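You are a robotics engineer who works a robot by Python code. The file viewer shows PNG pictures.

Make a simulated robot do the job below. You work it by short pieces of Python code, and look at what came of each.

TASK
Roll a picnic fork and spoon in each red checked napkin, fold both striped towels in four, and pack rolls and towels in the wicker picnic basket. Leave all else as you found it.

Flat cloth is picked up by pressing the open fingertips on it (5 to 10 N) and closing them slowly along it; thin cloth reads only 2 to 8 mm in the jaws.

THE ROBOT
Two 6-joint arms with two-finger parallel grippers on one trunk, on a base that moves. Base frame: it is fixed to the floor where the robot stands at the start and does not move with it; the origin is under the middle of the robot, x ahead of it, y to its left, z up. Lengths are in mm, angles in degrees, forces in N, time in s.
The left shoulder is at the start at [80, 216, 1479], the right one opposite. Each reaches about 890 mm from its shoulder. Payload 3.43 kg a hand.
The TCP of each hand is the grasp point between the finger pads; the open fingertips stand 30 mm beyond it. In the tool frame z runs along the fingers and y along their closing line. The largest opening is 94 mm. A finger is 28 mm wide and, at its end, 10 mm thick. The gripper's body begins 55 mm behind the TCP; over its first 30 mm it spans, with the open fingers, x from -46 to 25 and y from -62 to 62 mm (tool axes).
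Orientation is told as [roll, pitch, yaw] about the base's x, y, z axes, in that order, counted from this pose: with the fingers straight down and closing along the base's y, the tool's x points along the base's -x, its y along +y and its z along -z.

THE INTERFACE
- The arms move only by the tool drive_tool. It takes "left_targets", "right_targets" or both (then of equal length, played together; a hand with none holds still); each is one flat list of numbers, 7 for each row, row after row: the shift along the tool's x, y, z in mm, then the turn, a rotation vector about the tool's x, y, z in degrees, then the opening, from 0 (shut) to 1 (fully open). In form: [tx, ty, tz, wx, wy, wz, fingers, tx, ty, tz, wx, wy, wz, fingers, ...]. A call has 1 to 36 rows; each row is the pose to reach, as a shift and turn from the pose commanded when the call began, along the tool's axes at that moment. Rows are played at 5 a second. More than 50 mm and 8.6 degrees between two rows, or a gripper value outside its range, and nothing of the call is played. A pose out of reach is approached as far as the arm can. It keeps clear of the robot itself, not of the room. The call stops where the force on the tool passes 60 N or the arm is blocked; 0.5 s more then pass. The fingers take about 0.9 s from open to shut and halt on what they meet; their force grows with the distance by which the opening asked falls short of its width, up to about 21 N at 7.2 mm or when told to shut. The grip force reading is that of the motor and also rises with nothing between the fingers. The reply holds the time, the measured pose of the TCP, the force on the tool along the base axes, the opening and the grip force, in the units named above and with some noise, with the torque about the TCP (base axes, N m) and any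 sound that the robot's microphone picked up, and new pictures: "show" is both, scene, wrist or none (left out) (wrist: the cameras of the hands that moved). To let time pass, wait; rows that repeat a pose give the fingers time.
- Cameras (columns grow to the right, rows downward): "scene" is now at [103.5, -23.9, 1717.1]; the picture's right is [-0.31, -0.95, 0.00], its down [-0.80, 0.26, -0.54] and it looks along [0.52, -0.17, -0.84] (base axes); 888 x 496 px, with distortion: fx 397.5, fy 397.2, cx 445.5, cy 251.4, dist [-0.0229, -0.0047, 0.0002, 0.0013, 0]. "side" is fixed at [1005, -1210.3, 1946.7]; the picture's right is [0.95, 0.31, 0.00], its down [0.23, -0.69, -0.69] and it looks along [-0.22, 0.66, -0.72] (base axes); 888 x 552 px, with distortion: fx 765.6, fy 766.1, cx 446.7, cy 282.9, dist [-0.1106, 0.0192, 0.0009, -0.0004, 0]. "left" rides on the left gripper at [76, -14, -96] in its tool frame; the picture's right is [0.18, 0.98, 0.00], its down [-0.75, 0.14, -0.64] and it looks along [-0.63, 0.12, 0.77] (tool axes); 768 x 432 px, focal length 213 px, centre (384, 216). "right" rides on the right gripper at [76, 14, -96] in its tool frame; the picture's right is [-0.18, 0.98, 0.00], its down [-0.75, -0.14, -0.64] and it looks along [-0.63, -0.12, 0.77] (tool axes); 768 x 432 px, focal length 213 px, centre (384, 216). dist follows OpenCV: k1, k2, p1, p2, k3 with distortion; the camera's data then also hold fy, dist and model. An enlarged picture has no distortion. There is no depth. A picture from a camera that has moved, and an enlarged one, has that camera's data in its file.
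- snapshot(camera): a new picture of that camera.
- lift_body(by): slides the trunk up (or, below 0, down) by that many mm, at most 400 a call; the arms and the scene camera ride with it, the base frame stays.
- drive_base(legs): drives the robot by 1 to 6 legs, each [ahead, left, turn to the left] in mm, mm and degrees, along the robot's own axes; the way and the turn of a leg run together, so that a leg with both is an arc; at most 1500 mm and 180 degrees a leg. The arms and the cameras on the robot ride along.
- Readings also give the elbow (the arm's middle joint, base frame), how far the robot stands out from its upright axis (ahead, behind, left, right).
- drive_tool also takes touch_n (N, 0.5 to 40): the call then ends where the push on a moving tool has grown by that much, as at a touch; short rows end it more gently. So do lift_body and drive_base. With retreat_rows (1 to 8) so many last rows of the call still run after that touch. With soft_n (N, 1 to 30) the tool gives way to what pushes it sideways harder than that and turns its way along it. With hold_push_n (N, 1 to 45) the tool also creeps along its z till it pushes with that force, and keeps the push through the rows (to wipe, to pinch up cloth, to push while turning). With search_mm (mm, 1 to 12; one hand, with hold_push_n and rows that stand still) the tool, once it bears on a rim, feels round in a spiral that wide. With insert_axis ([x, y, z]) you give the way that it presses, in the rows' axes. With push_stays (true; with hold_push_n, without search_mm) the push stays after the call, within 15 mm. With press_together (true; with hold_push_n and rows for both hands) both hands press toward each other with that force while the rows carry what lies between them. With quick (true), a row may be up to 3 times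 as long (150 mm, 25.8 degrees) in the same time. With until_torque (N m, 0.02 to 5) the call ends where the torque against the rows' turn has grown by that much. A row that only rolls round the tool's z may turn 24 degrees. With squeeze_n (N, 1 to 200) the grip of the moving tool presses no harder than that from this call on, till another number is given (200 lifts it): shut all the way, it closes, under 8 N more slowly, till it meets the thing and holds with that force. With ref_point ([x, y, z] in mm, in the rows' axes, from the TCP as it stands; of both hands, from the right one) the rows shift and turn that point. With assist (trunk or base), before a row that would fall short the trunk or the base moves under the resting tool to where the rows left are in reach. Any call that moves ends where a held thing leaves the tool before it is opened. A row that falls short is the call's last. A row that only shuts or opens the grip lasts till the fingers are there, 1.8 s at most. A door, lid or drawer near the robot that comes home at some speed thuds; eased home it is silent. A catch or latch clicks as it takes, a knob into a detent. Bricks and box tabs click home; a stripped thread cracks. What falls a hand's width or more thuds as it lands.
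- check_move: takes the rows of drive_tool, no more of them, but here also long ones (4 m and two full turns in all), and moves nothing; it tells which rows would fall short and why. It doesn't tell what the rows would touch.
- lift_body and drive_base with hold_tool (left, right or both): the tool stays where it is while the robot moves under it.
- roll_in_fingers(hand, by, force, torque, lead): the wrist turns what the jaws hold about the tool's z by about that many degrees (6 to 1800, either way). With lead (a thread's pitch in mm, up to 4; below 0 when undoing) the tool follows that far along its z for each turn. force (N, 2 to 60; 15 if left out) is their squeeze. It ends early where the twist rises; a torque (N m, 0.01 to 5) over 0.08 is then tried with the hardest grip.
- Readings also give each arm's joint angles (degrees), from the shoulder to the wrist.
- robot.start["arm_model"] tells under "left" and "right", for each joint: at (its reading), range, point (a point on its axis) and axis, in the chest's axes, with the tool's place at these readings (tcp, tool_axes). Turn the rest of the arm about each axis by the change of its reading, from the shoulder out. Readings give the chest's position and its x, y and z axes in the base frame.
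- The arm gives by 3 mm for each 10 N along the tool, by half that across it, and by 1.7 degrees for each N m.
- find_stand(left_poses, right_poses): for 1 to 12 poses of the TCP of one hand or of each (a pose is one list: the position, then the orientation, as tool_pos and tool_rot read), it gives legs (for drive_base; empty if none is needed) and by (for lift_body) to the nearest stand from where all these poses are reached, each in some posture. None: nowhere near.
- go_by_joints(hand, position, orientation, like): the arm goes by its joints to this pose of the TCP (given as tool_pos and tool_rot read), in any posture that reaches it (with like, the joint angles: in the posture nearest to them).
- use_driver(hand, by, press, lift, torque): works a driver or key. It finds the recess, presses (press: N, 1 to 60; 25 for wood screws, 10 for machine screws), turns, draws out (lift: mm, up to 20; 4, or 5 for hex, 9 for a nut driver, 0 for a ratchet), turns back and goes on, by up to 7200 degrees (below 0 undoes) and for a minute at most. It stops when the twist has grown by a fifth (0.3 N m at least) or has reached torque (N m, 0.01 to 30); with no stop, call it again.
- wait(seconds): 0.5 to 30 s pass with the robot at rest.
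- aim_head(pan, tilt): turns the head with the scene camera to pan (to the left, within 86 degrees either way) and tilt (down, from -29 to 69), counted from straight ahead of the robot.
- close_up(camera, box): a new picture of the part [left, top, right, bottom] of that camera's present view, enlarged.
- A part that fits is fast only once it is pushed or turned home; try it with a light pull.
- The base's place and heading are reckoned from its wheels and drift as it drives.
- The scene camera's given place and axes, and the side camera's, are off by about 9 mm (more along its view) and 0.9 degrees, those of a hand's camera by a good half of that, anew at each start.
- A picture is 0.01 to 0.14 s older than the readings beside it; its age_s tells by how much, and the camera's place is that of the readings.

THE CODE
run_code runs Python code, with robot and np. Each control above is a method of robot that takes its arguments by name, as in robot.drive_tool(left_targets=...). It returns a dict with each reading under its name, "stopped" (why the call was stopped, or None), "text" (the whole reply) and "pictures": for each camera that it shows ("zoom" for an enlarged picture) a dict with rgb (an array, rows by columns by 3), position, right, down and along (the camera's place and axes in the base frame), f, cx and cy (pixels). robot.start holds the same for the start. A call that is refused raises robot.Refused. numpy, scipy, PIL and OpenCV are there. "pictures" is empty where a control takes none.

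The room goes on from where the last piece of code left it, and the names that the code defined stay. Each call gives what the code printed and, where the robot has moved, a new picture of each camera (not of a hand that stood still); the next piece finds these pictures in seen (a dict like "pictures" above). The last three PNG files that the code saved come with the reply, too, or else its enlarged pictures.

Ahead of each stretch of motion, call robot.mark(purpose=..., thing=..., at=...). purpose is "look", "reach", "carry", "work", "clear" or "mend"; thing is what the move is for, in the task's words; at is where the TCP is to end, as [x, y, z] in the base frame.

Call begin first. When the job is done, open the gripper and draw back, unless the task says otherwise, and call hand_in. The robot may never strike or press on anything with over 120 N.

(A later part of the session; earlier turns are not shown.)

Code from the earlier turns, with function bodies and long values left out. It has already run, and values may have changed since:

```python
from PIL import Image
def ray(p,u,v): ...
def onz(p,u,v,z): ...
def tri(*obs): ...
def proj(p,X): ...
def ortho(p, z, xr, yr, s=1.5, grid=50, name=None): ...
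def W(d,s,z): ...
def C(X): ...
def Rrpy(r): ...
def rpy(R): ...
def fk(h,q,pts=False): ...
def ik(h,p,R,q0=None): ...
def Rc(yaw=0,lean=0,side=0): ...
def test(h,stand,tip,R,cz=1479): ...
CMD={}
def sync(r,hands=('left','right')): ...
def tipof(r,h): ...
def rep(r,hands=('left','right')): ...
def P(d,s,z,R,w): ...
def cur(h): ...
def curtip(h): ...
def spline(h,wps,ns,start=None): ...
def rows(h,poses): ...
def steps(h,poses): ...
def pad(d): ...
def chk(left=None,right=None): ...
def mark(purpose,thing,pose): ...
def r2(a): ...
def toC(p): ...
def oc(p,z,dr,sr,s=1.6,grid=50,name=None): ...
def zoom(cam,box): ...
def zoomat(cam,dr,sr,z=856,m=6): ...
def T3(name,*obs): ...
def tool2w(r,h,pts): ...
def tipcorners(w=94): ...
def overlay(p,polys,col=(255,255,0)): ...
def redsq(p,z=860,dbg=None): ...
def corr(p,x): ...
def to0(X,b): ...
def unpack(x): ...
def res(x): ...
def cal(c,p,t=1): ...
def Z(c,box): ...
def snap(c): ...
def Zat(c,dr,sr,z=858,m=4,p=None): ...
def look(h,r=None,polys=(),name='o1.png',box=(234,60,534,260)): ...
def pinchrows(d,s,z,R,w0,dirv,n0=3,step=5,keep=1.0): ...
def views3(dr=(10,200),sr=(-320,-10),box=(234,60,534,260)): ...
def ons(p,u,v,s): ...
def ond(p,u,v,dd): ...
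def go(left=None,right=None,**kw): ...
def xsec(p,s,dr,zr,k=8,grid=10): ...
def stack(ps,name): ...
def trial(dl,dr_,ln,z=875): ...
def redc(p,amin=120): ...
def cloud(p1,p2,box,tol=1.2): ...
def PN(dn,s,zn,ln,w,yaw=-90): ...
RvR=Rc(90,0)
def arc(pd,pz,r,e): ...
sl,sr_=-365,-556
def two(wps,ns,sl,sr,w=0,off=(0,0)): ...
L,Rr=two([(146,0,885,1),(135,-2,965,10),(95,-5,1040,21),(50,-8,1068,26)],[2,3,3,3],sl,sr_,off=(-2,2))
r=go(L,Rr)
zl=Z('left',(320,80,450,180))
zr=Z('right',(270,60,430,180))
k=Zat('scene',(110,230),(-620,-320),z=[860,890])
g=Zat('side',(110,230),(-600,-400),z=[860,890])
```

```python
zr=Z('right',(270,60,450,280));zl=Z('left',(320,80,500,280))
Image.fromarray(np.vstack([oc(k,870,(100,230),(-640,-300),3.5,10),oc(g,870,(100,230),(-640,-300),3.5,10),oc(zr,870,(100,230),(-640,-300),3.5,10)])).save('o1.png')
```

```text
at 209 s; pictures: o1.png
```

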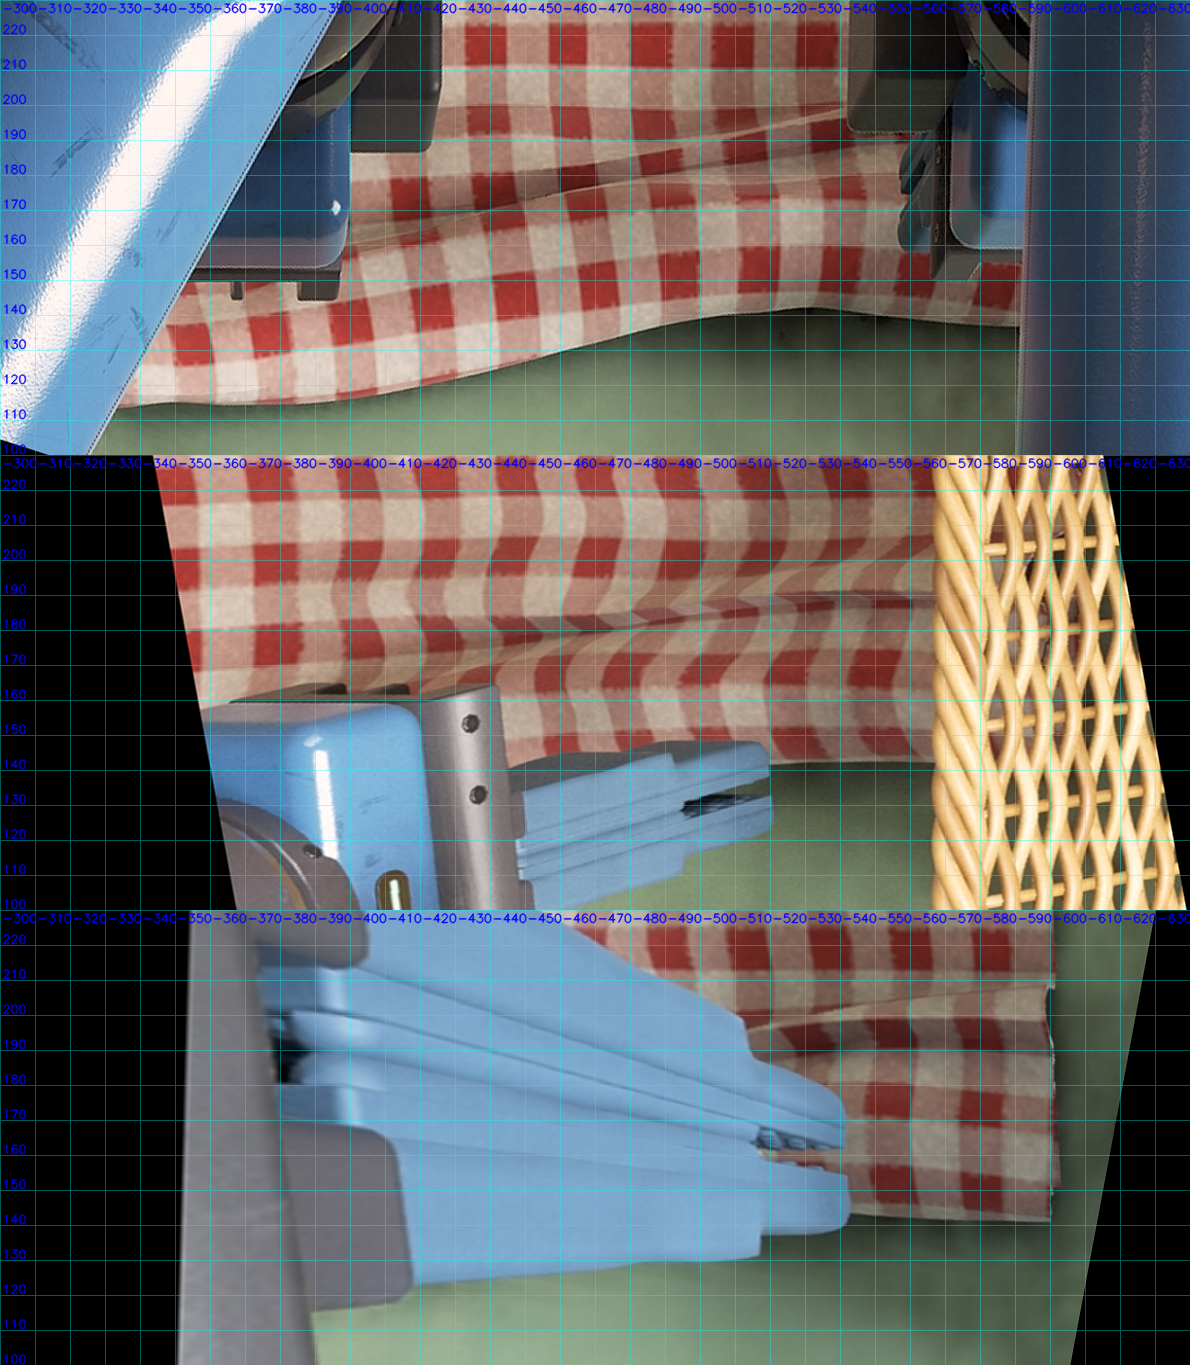

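```python
Rm=Rc(100,0);s0=-464
CMD['left'][2]=0;CMD['right'][2]=5
pr=P(154,s0,862.8,Rm,57)
mark('mend','napkin roll',pr)
L=spline('left',[P(120,-335,945,Rc(-90,4),10),P(90,-315,950,Rc(-90,3),18)],[3,5])
Rr=spline('right',[P(150,-495,918,Rc(96,2),50),P(154,s0,893,Rm,59),pr],[3,2,3])
r=go(L,Rr,squeeze_n=200)
r=go(None,[P(154,s0,862.8,Rm,w) for w in (48,39,30,24)]+[P(154,s0,864,Rm,24),P(154,s0,869,Rm,24),P(154,s0,874,Rm,24)])
zr=Z('right',(284,20,484,280));g=Zat('side',(110,230),(-600,-340),z=[860,900]);zl=Z('left',(354,80,554,240))
Image.fromarray(np.hstack([zl['rgb'],zr['rgb']])).save('o1.png');Image.fromarray(g['rgb']).save('o2.png')
```

```text
t 211.4 stopped None
  left tip [  91.6 -315.   948.8] rot [2.9, -0.1, -82.3] F [-0.1, 0.2, -1.4] w 16.4 g 0.1 q [-28.4, 5.3, 0.0, 102.6, -1.4, -105.3, -62.5]
  right tip [ 155.3 -464.3  861.8] rot [0.3, 0.1, 107.8] F [-0.8, 1.4, -0.4] w 55.8 g 0.0 q [-13.5, 11.3, 0.0, 79.3, -0.1, -90.9, -86.0]
t 214.3 stopped None
  right tip [ 155.3 -463.9  873.3] rot [0.3, 0.1, 107.8] F [0.6, 0.1, -1.6] w 22.1 g 0.0 q [-13.5, 11.2, 0.0, 81.5, -0.1, -93.0, -86.0]
at 214 s; pictures: scene, right, left, side, o1.png, o2.png
```

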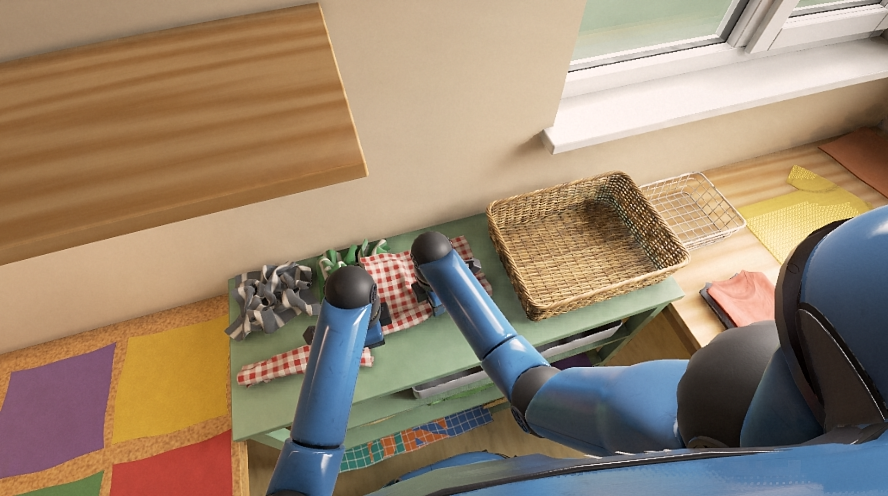

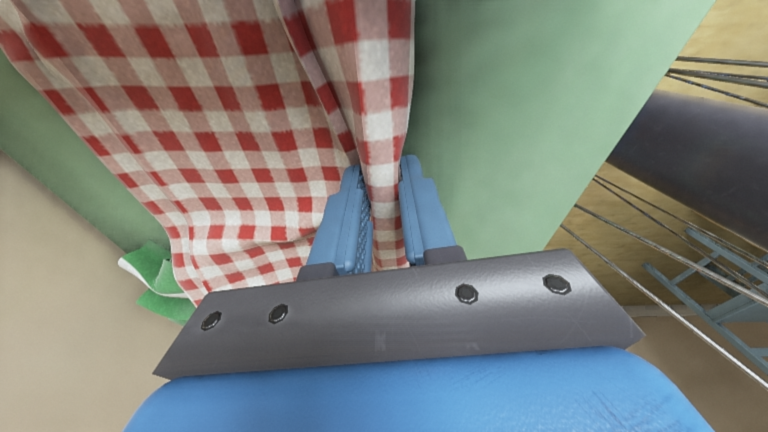

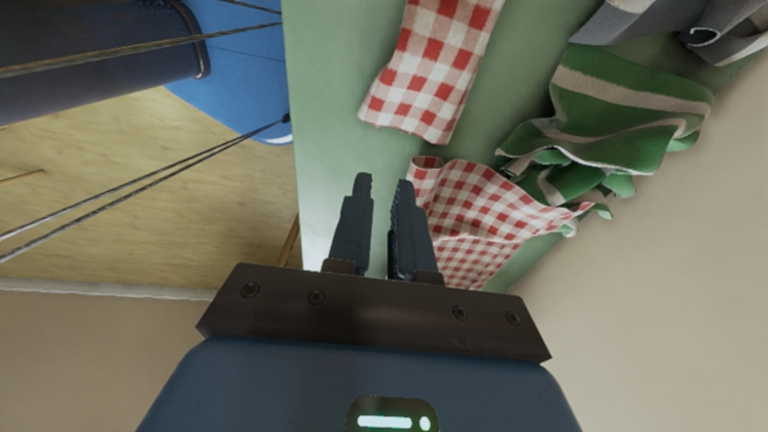

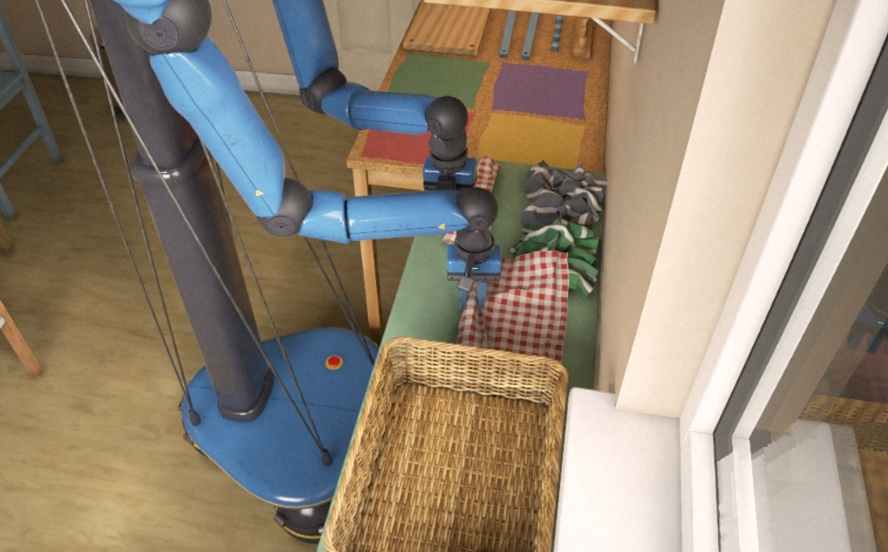

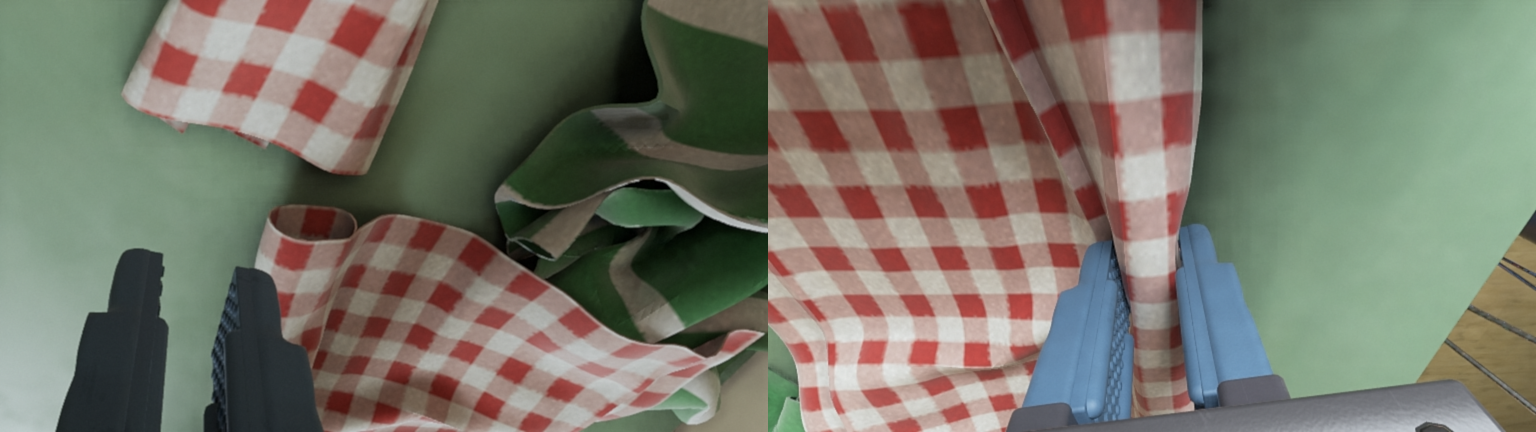

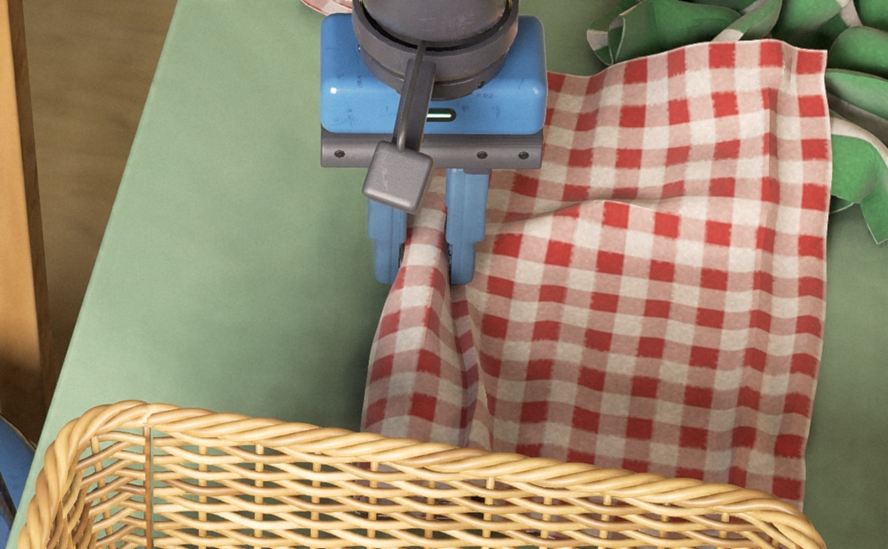

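```python
r=go(None,[P(154,s0,874,Rm,0)])
w0=r['right_width']
if r['right_grasp_force']>5 and w0>1.5:
    r=go(None,[P(154,s0,z,Rm,0) for z in (879,886,895,905)])
zr=Z('right',(284,0,484,280));g=Zat('side',(110,230),(-600,-340),z=[860,900]);zl=Z('left',(354,80,554,240))
Image.fromarray(np.hstack([zl['rgb'],zr['rgb']])).save('o1.png');Image.fromarray(g['rgb']).save('o2.png')
k=Zat('scene',(110,230),(-620,-320),z=[860,900]);Image.fromarray(k['rgb']).save('o3.png')
```

```text
t 219.5 stopped None
  right tip [ 155.5 -463.8  874.3] rot [0.4, 0.1, 107.8] F [0.4, -0.7, 0.6] w 4.2 g 3.7 q [-13.5, 11.3, 0.0, 81.5, -0.1, -93.2, -86.0]
at 220 s; pictures: scene, right, side, o1.png, o2.png, o3.png
```

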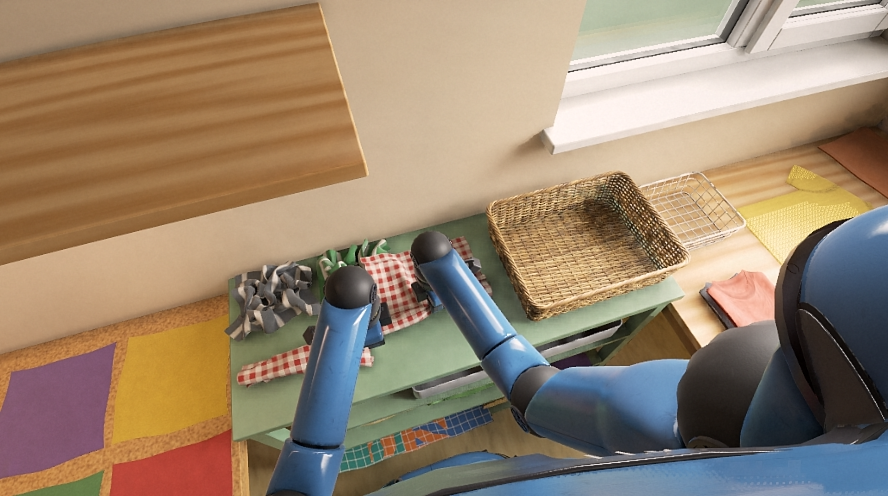

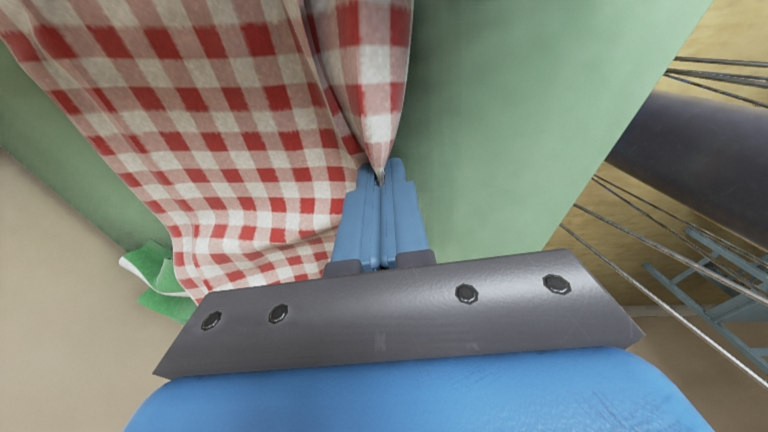

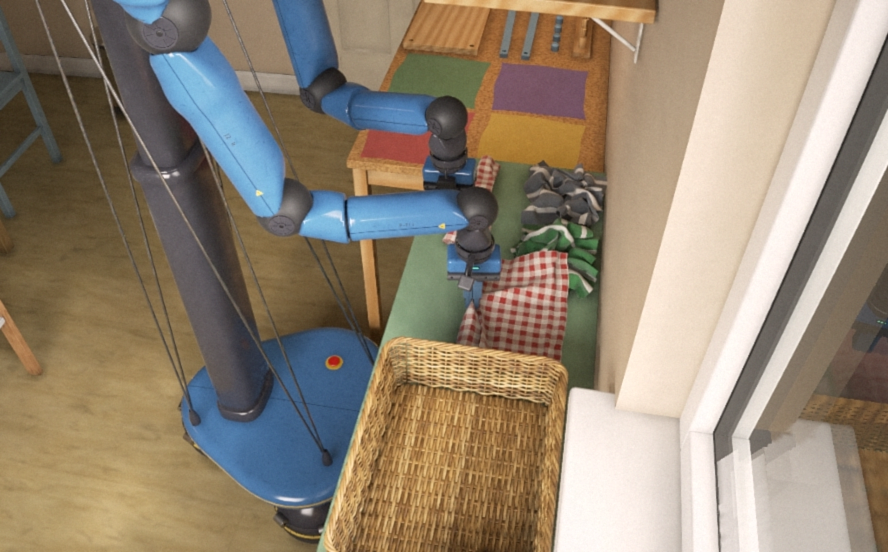

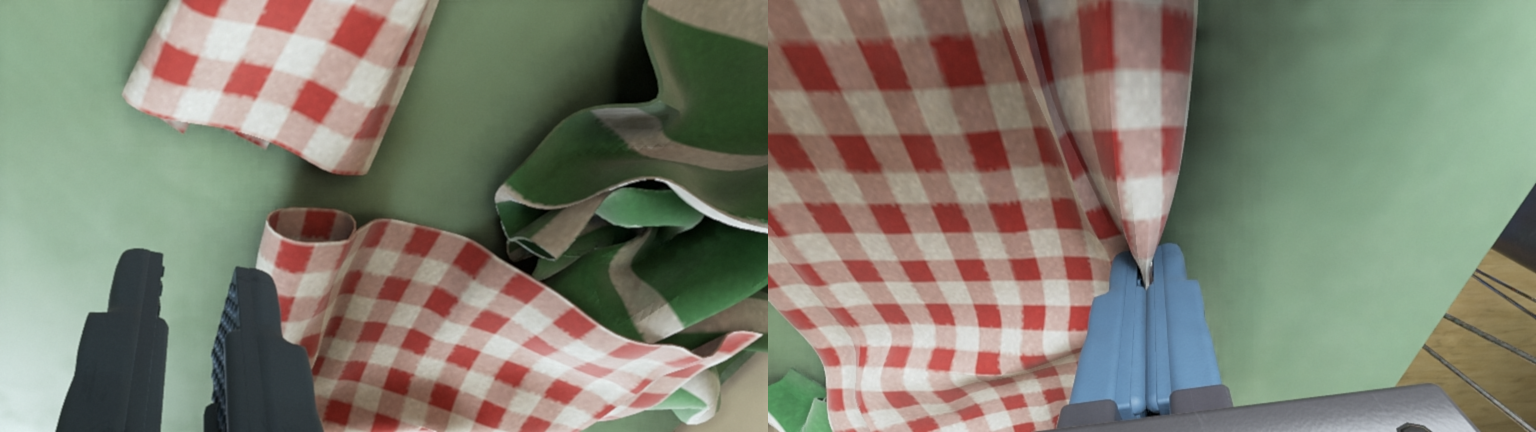

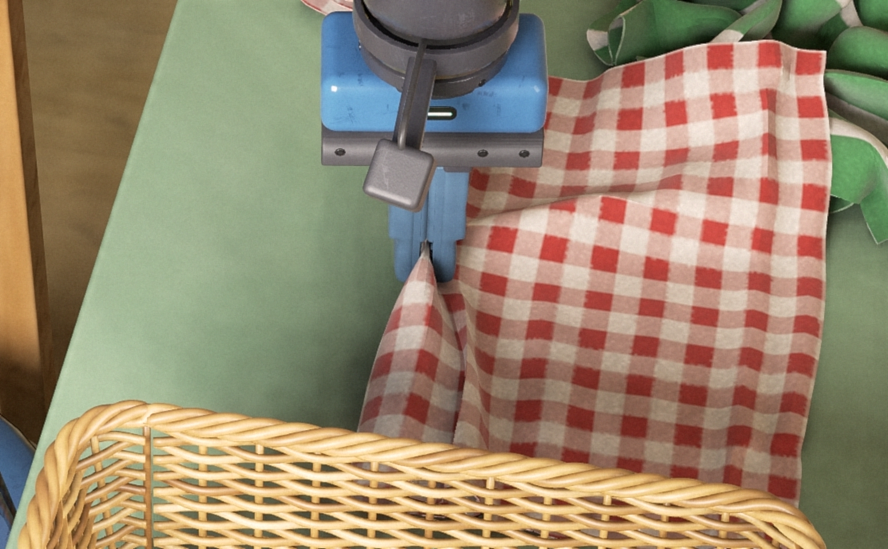

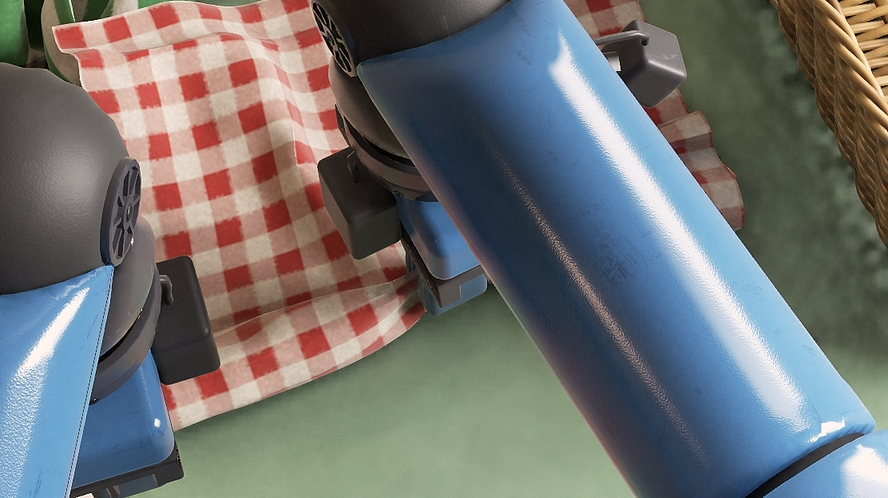

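```python
print(r['text'][-400:])
mark('work','napkin roll',P(50,s0,1070,RvR,0))
r=go(None,[P(154,s0,z,Rm,0) for z in (877,882,889,897,905)])
zr=Z('right',(284,0,484,280));g=Zat('side',(110,230),(-600,-340),z=[860,900]);zl=Z('left',(354,80,554,240))
Image.fromarray(np.hstack([zl['rgb'],zr['rgb']])).save('o1.png');Image.fromarray(g['rgb']).save('o2.png')
k=Zat('scene',(110,230),(-620,-320),z=[860,900]);Image.fromarray(k['rgb']).save('o3.png')
```

```text
-93.2, -86.0]
right_elbow: [457.0, -385.0, 1131.0]
right joints allow a turn about the tool's z of: [250.0, -80.0]
trunk travel left (down, up): [-810.0, 30.0]
robot x, y, heading: [247.9, -222.4, 8.0]
stands out: [540.0, 400.0, 360.0, 370.0]
chest position: [247.0, -223.2, 1478.8]
chest axes: [[0.9896, 0.1438, 0.0001], [-0.1438, 0.9896, -0.0001], [-0.0001, 0.0, 1.0]]
head pan, tilt: [-18.0, 57.1]
t 221.0 stopped None
  right tip [ 155.4 -463.8  904.8] rot [0.3, 0.1, 107.8] F [1.2, -0.1, -3.6] w 3.5 g 2.2 q [-13.5, 11.1, 0.0, 87.3, 0.0, -98.7, -86.0]
at 222 s; pictures: scene, right, side, o1.png, o2.png, o3.png
```

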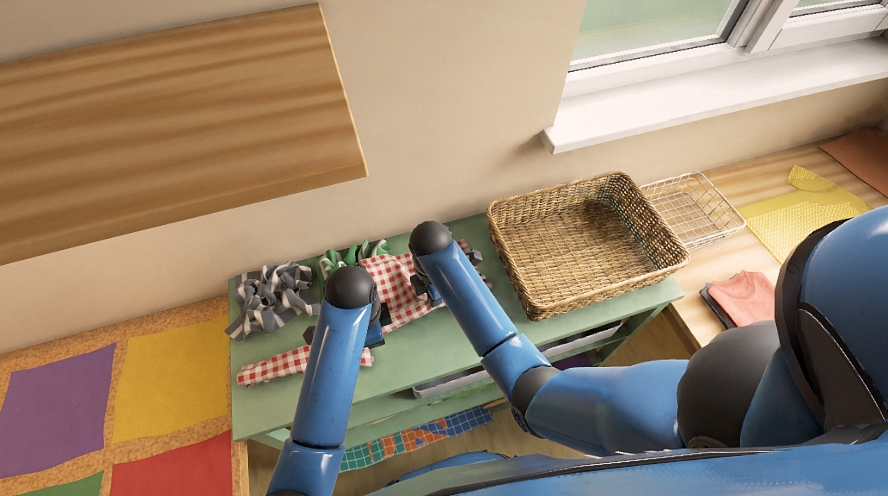

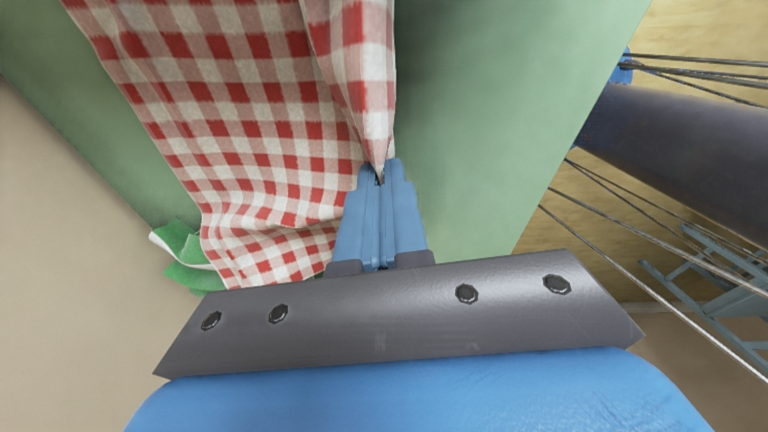

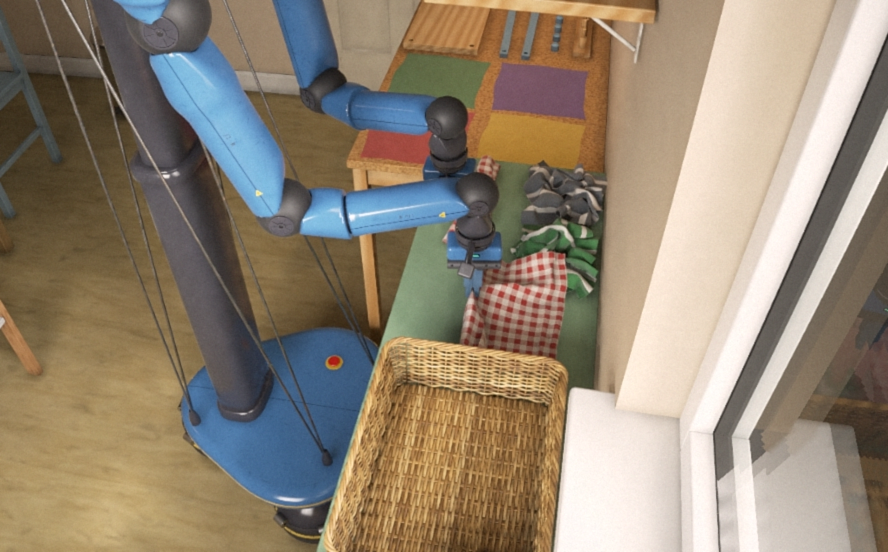

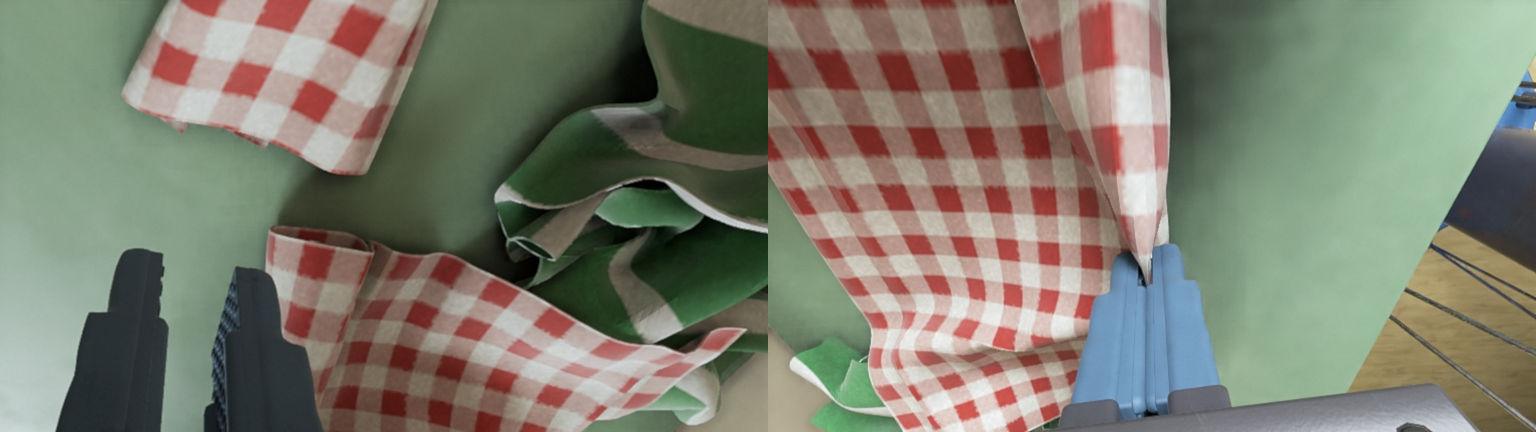

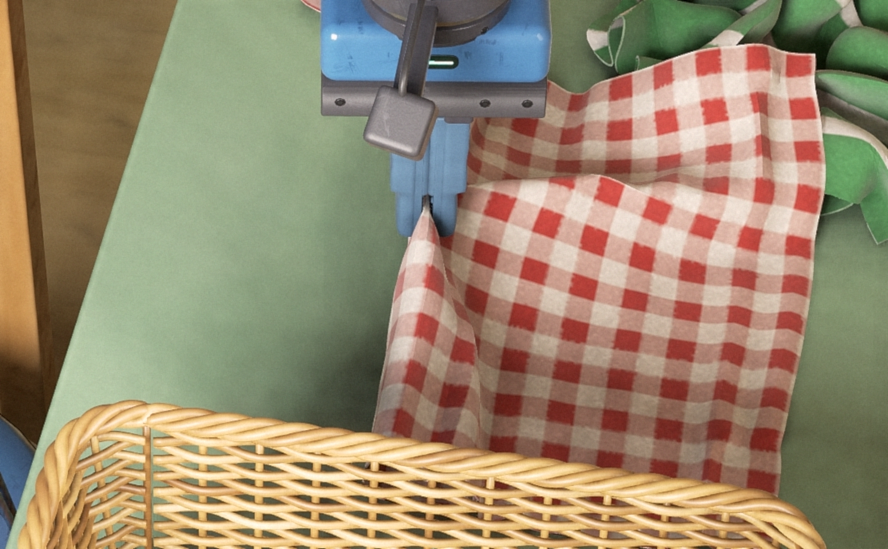

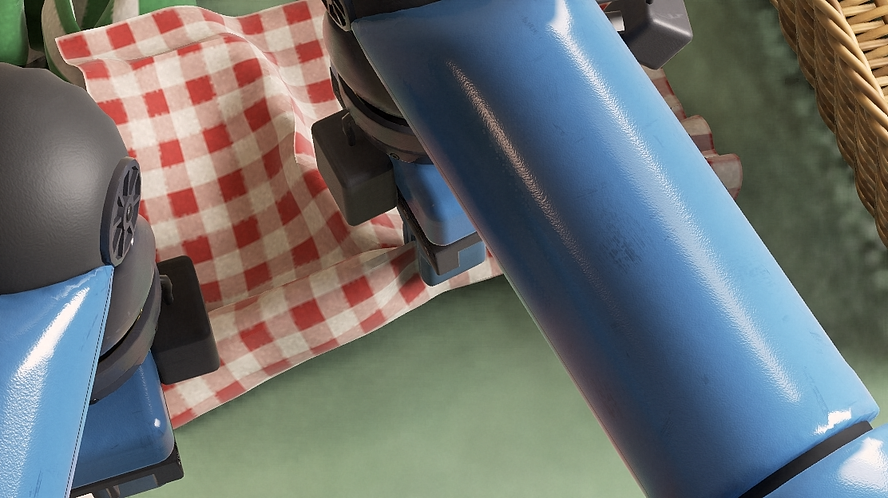

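```python
for uv,dd in (((440,292),147),((490,278),152),((380,325),143),((300,358),135),((180,425),122)):
    print(uv,[ond(k,*uv,d) for d in (dd-4,dd,dd+4)])
k2=Zat('scene',(120,190),(-520,-400),z=[860,915]);Image.fromarray(k2['rgb']).save('o1.png')
g2=Zat('side',(120,190),(-560,-440),z=[860,915]);Image.fromarray(g2['rgb']).save('o2.png')
zl=Z('left',(394,130,484,220));Image.fromarray(zl['rgb']).save('o3.png')
r=robot.wait(seconds=0.5);rep(r,['right'])
```

```text
(440, 292) [array([ 143. , -458.8,  889.3]), array([ 147. , -459.8,  880.5]), array([ 151. , -460.7,  871.7])]
(490, 278) [array([ 148. , -483.1,  877.5]), array([ 152. , -484.3,  868.7]), array([ 156. , -485.5,  859.9])]
(380, 325) [array([ 139. , -430.1,  882.8]), array([ 143. , -430.8,  873.8]), array([ 147. , -431.4,  864.8])]
(300, 358) [array([ 131. , -392.8,  891.5]), array([ 135. , -393.1,  882.4]), array([ 139. , -393.3,  873.4])]
(180, 425) [array([ 118. , -337.2,  890.1]), array([ 122. , -336.9,  880.7]), array([ 126. , -336.5,  871.2])]
t 222.2 stopped None
  right tip [ 155.3 -463.9  904.4] rot [0.4, 0.1, 107.8] F [1.3, -0.1, -3.5] w 3.5 g 2.0 q [-13.5, 11.1, 0.0, 87.2, 0.0, -98.7, -86.0]
at 222 s; pictures: scene, side, o1.png, o2.png, o3.png
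```

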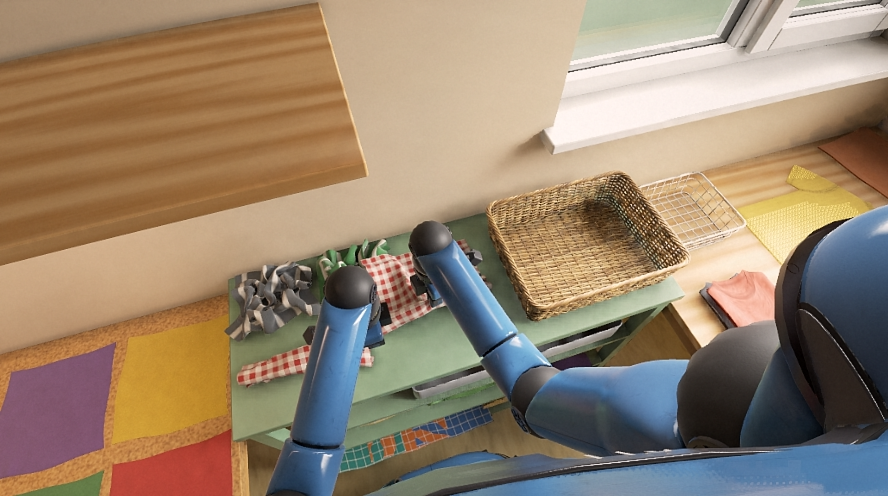

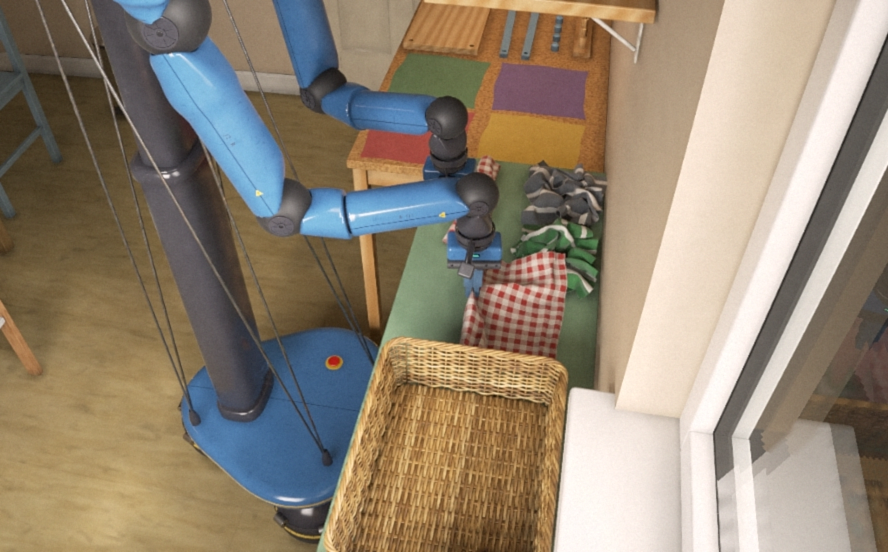

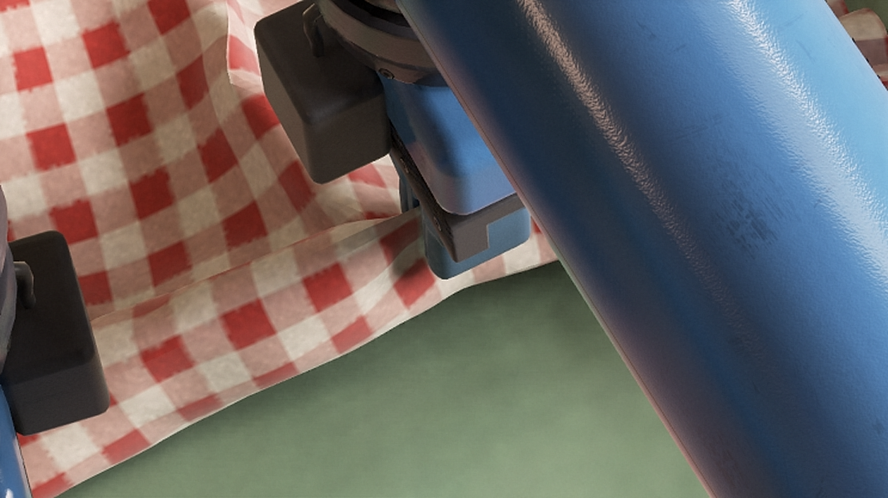

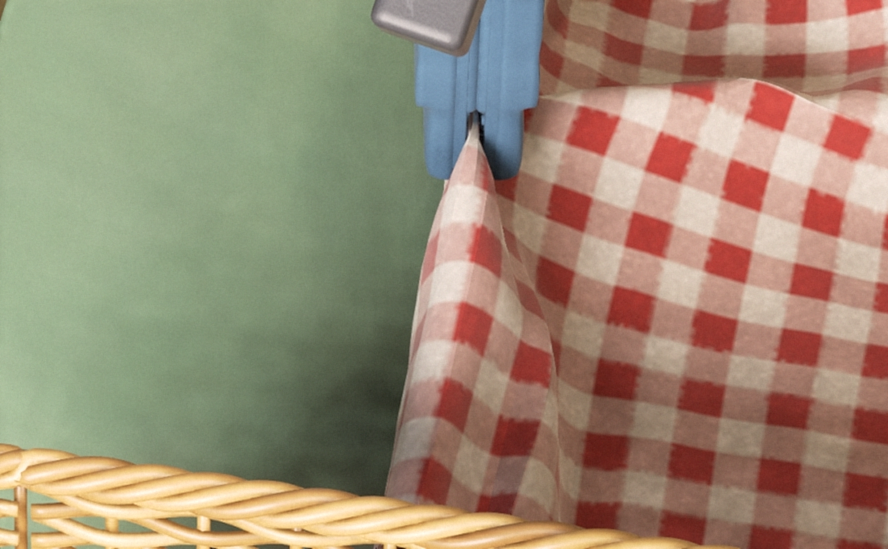

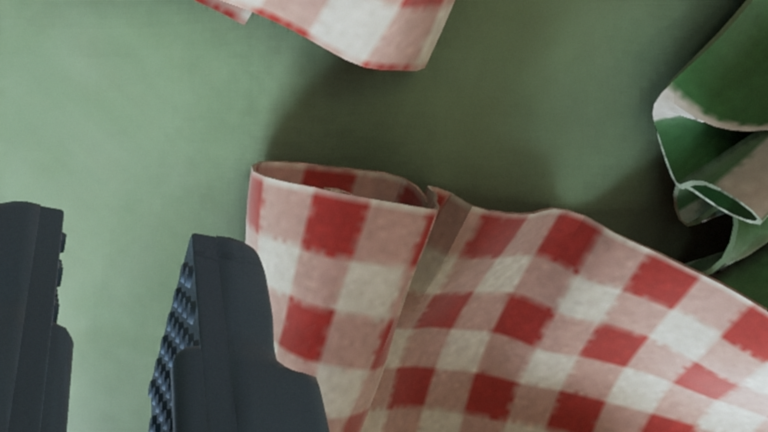

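```python
r=go(None,[P(153,s0,z,Rm,0) for z in (911,919,927,935)])
zr=Z('right',(284,0,484,280));g=Zat('side',(110,230),(-600,-340),z=[860,930]);zl=Z('left',(354,100,514,240))
Image.fromarray(np.hstack([zl['rgb'],zr['rgb']])).save('o1.png');Image.fromarray(g['rgb']).save('o2.png')
k=Zat('scene',(110,230),(-620,-320),z=[860,930]);Image.fromarray(k['rgb']).save('o3.png')
```

```text
t 223.3 stopped None
  right tip [ 154.4 -464.   934.9] rot [0.3, 0.1, 107.8] F [0.7, 1.2, -2.8] w 3.5 g 2.4 q [-13.5, 11.3, 0.0, 92.4, 0.0, -104.1, -86.0]
at 224 s; pictures: scene, right, side, o1.png, o2.png, o3.png
```

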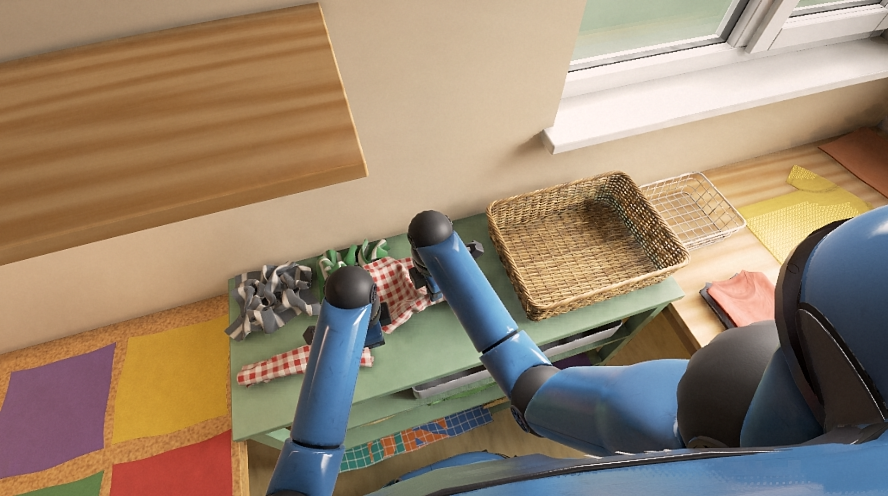

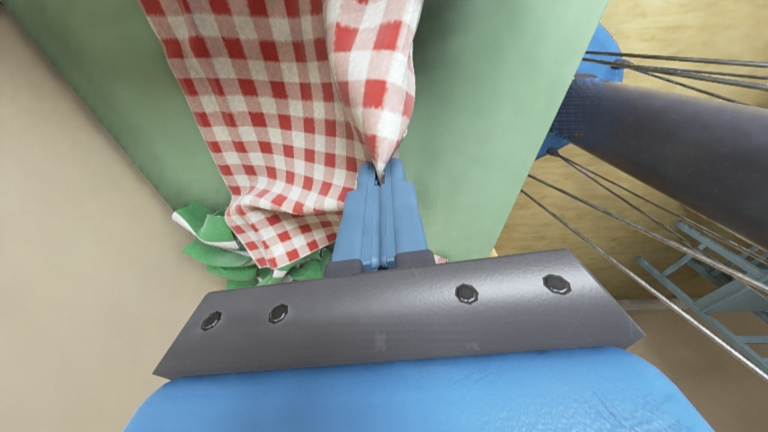

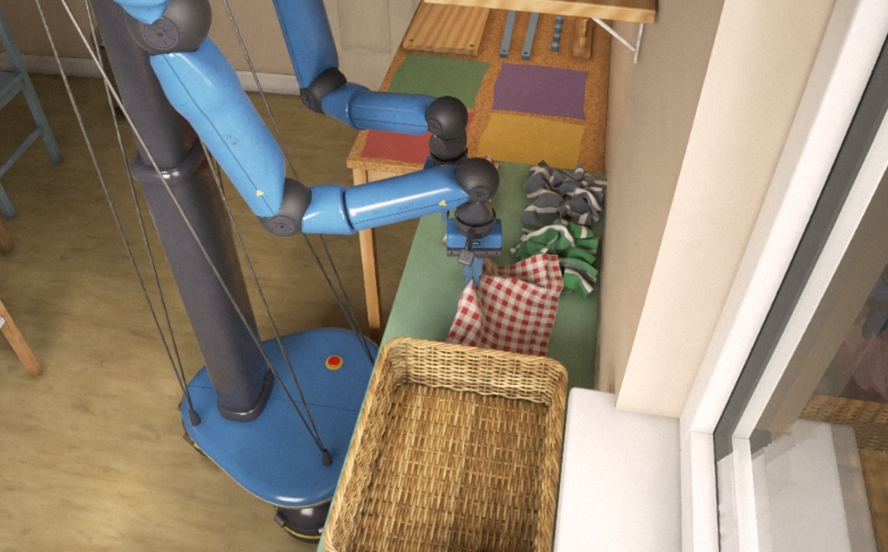

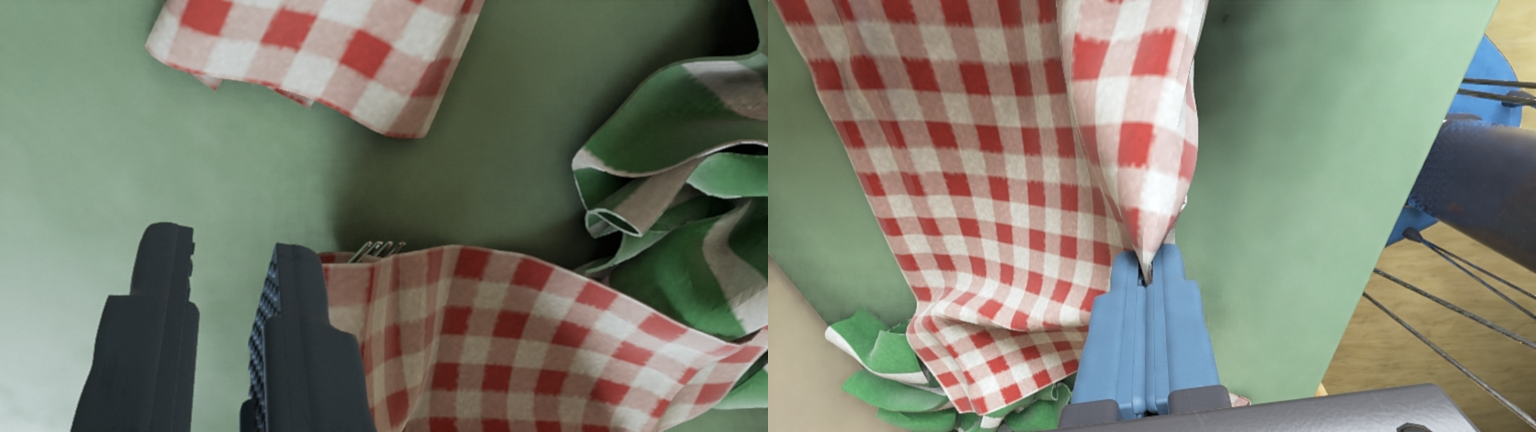

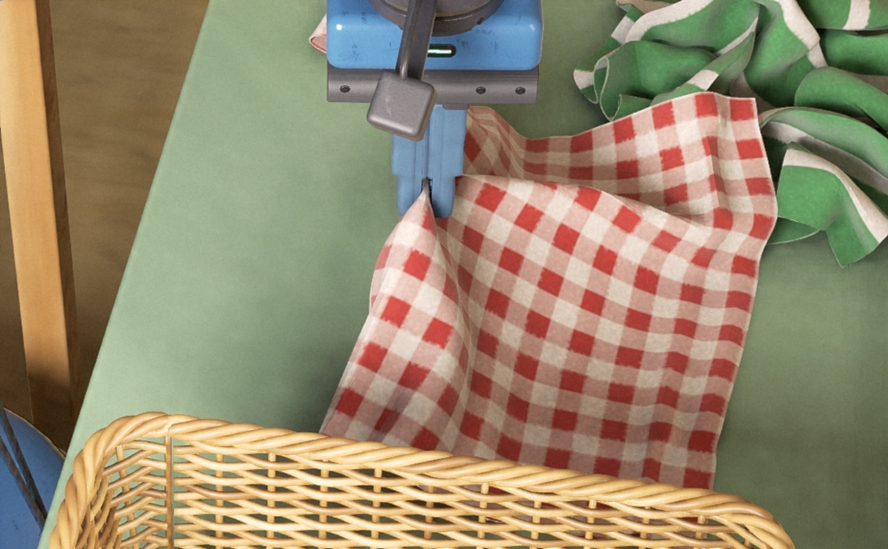

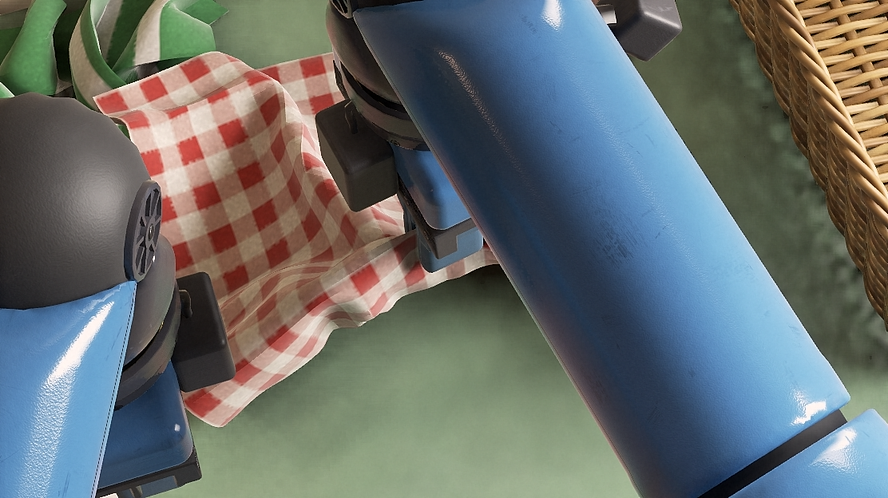

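```python
mark('mend','napkin roll',P(154,s0,874,Rm,0))
r=go(None,spline('right',[P(154,s0,873,Rm,0)],[5]))
r=go(None,[P(154,s0,872,Rm,30)])
r=go(None,spline('right',[P(153,s0-4,900,Rm,34),P(140,-530,925,Rc(94,0),40)],[2,3]))
zr=Z('right',(234,0,534,280));g=Zat('side',(90,260),(-600,-320),z=[860,900]);zl=Z('left',(354,100,514,240))
Image.fromarray(np.hstack([zl['rgb'],zr['rgb']])).save('o1.png');Image.fromarray(g['rgb']).save('o2.png')
k=Zat('scene',(90,260),(-620,-320),z=[860,900]);Image.fromarray(k['rgb']).save('o3.png')
```

```text
t 225.2 stopped None
  right tip [ 155.4 -464.1  873.7] rot [0.3, 0.1, 107.8] F [-0.2, 1.2, 2.6] w 3.6 g 2.8 q [-13.4, 11.2, 0.0, 81.5, 0.0, -93.0, -86.1]
t 226.0 stopped None
  right tip [ 155.4 -463.9  872. ] rot [0.4, 0.1, 107.8] F [-0.4, 1.0, 1.4] w 29.6 g 0.0 q [-13.5, 11.3, 0.0, 81.1, -0.1, -92.8, -86.0]
t 227.6 stopped None
  right tip [ 141.1 -530.4  924.4] rot [0.1, -0.2, 101.8] F [0.9, 0.4, -1.4] w 39.6 g 0.0 q [-4.6, 7.2, 0.0, 95.9, 0.2, -103.2, -88.9]
at 228 s; pictures: scene, right, side, o1.png, o2.png, o3.png
```

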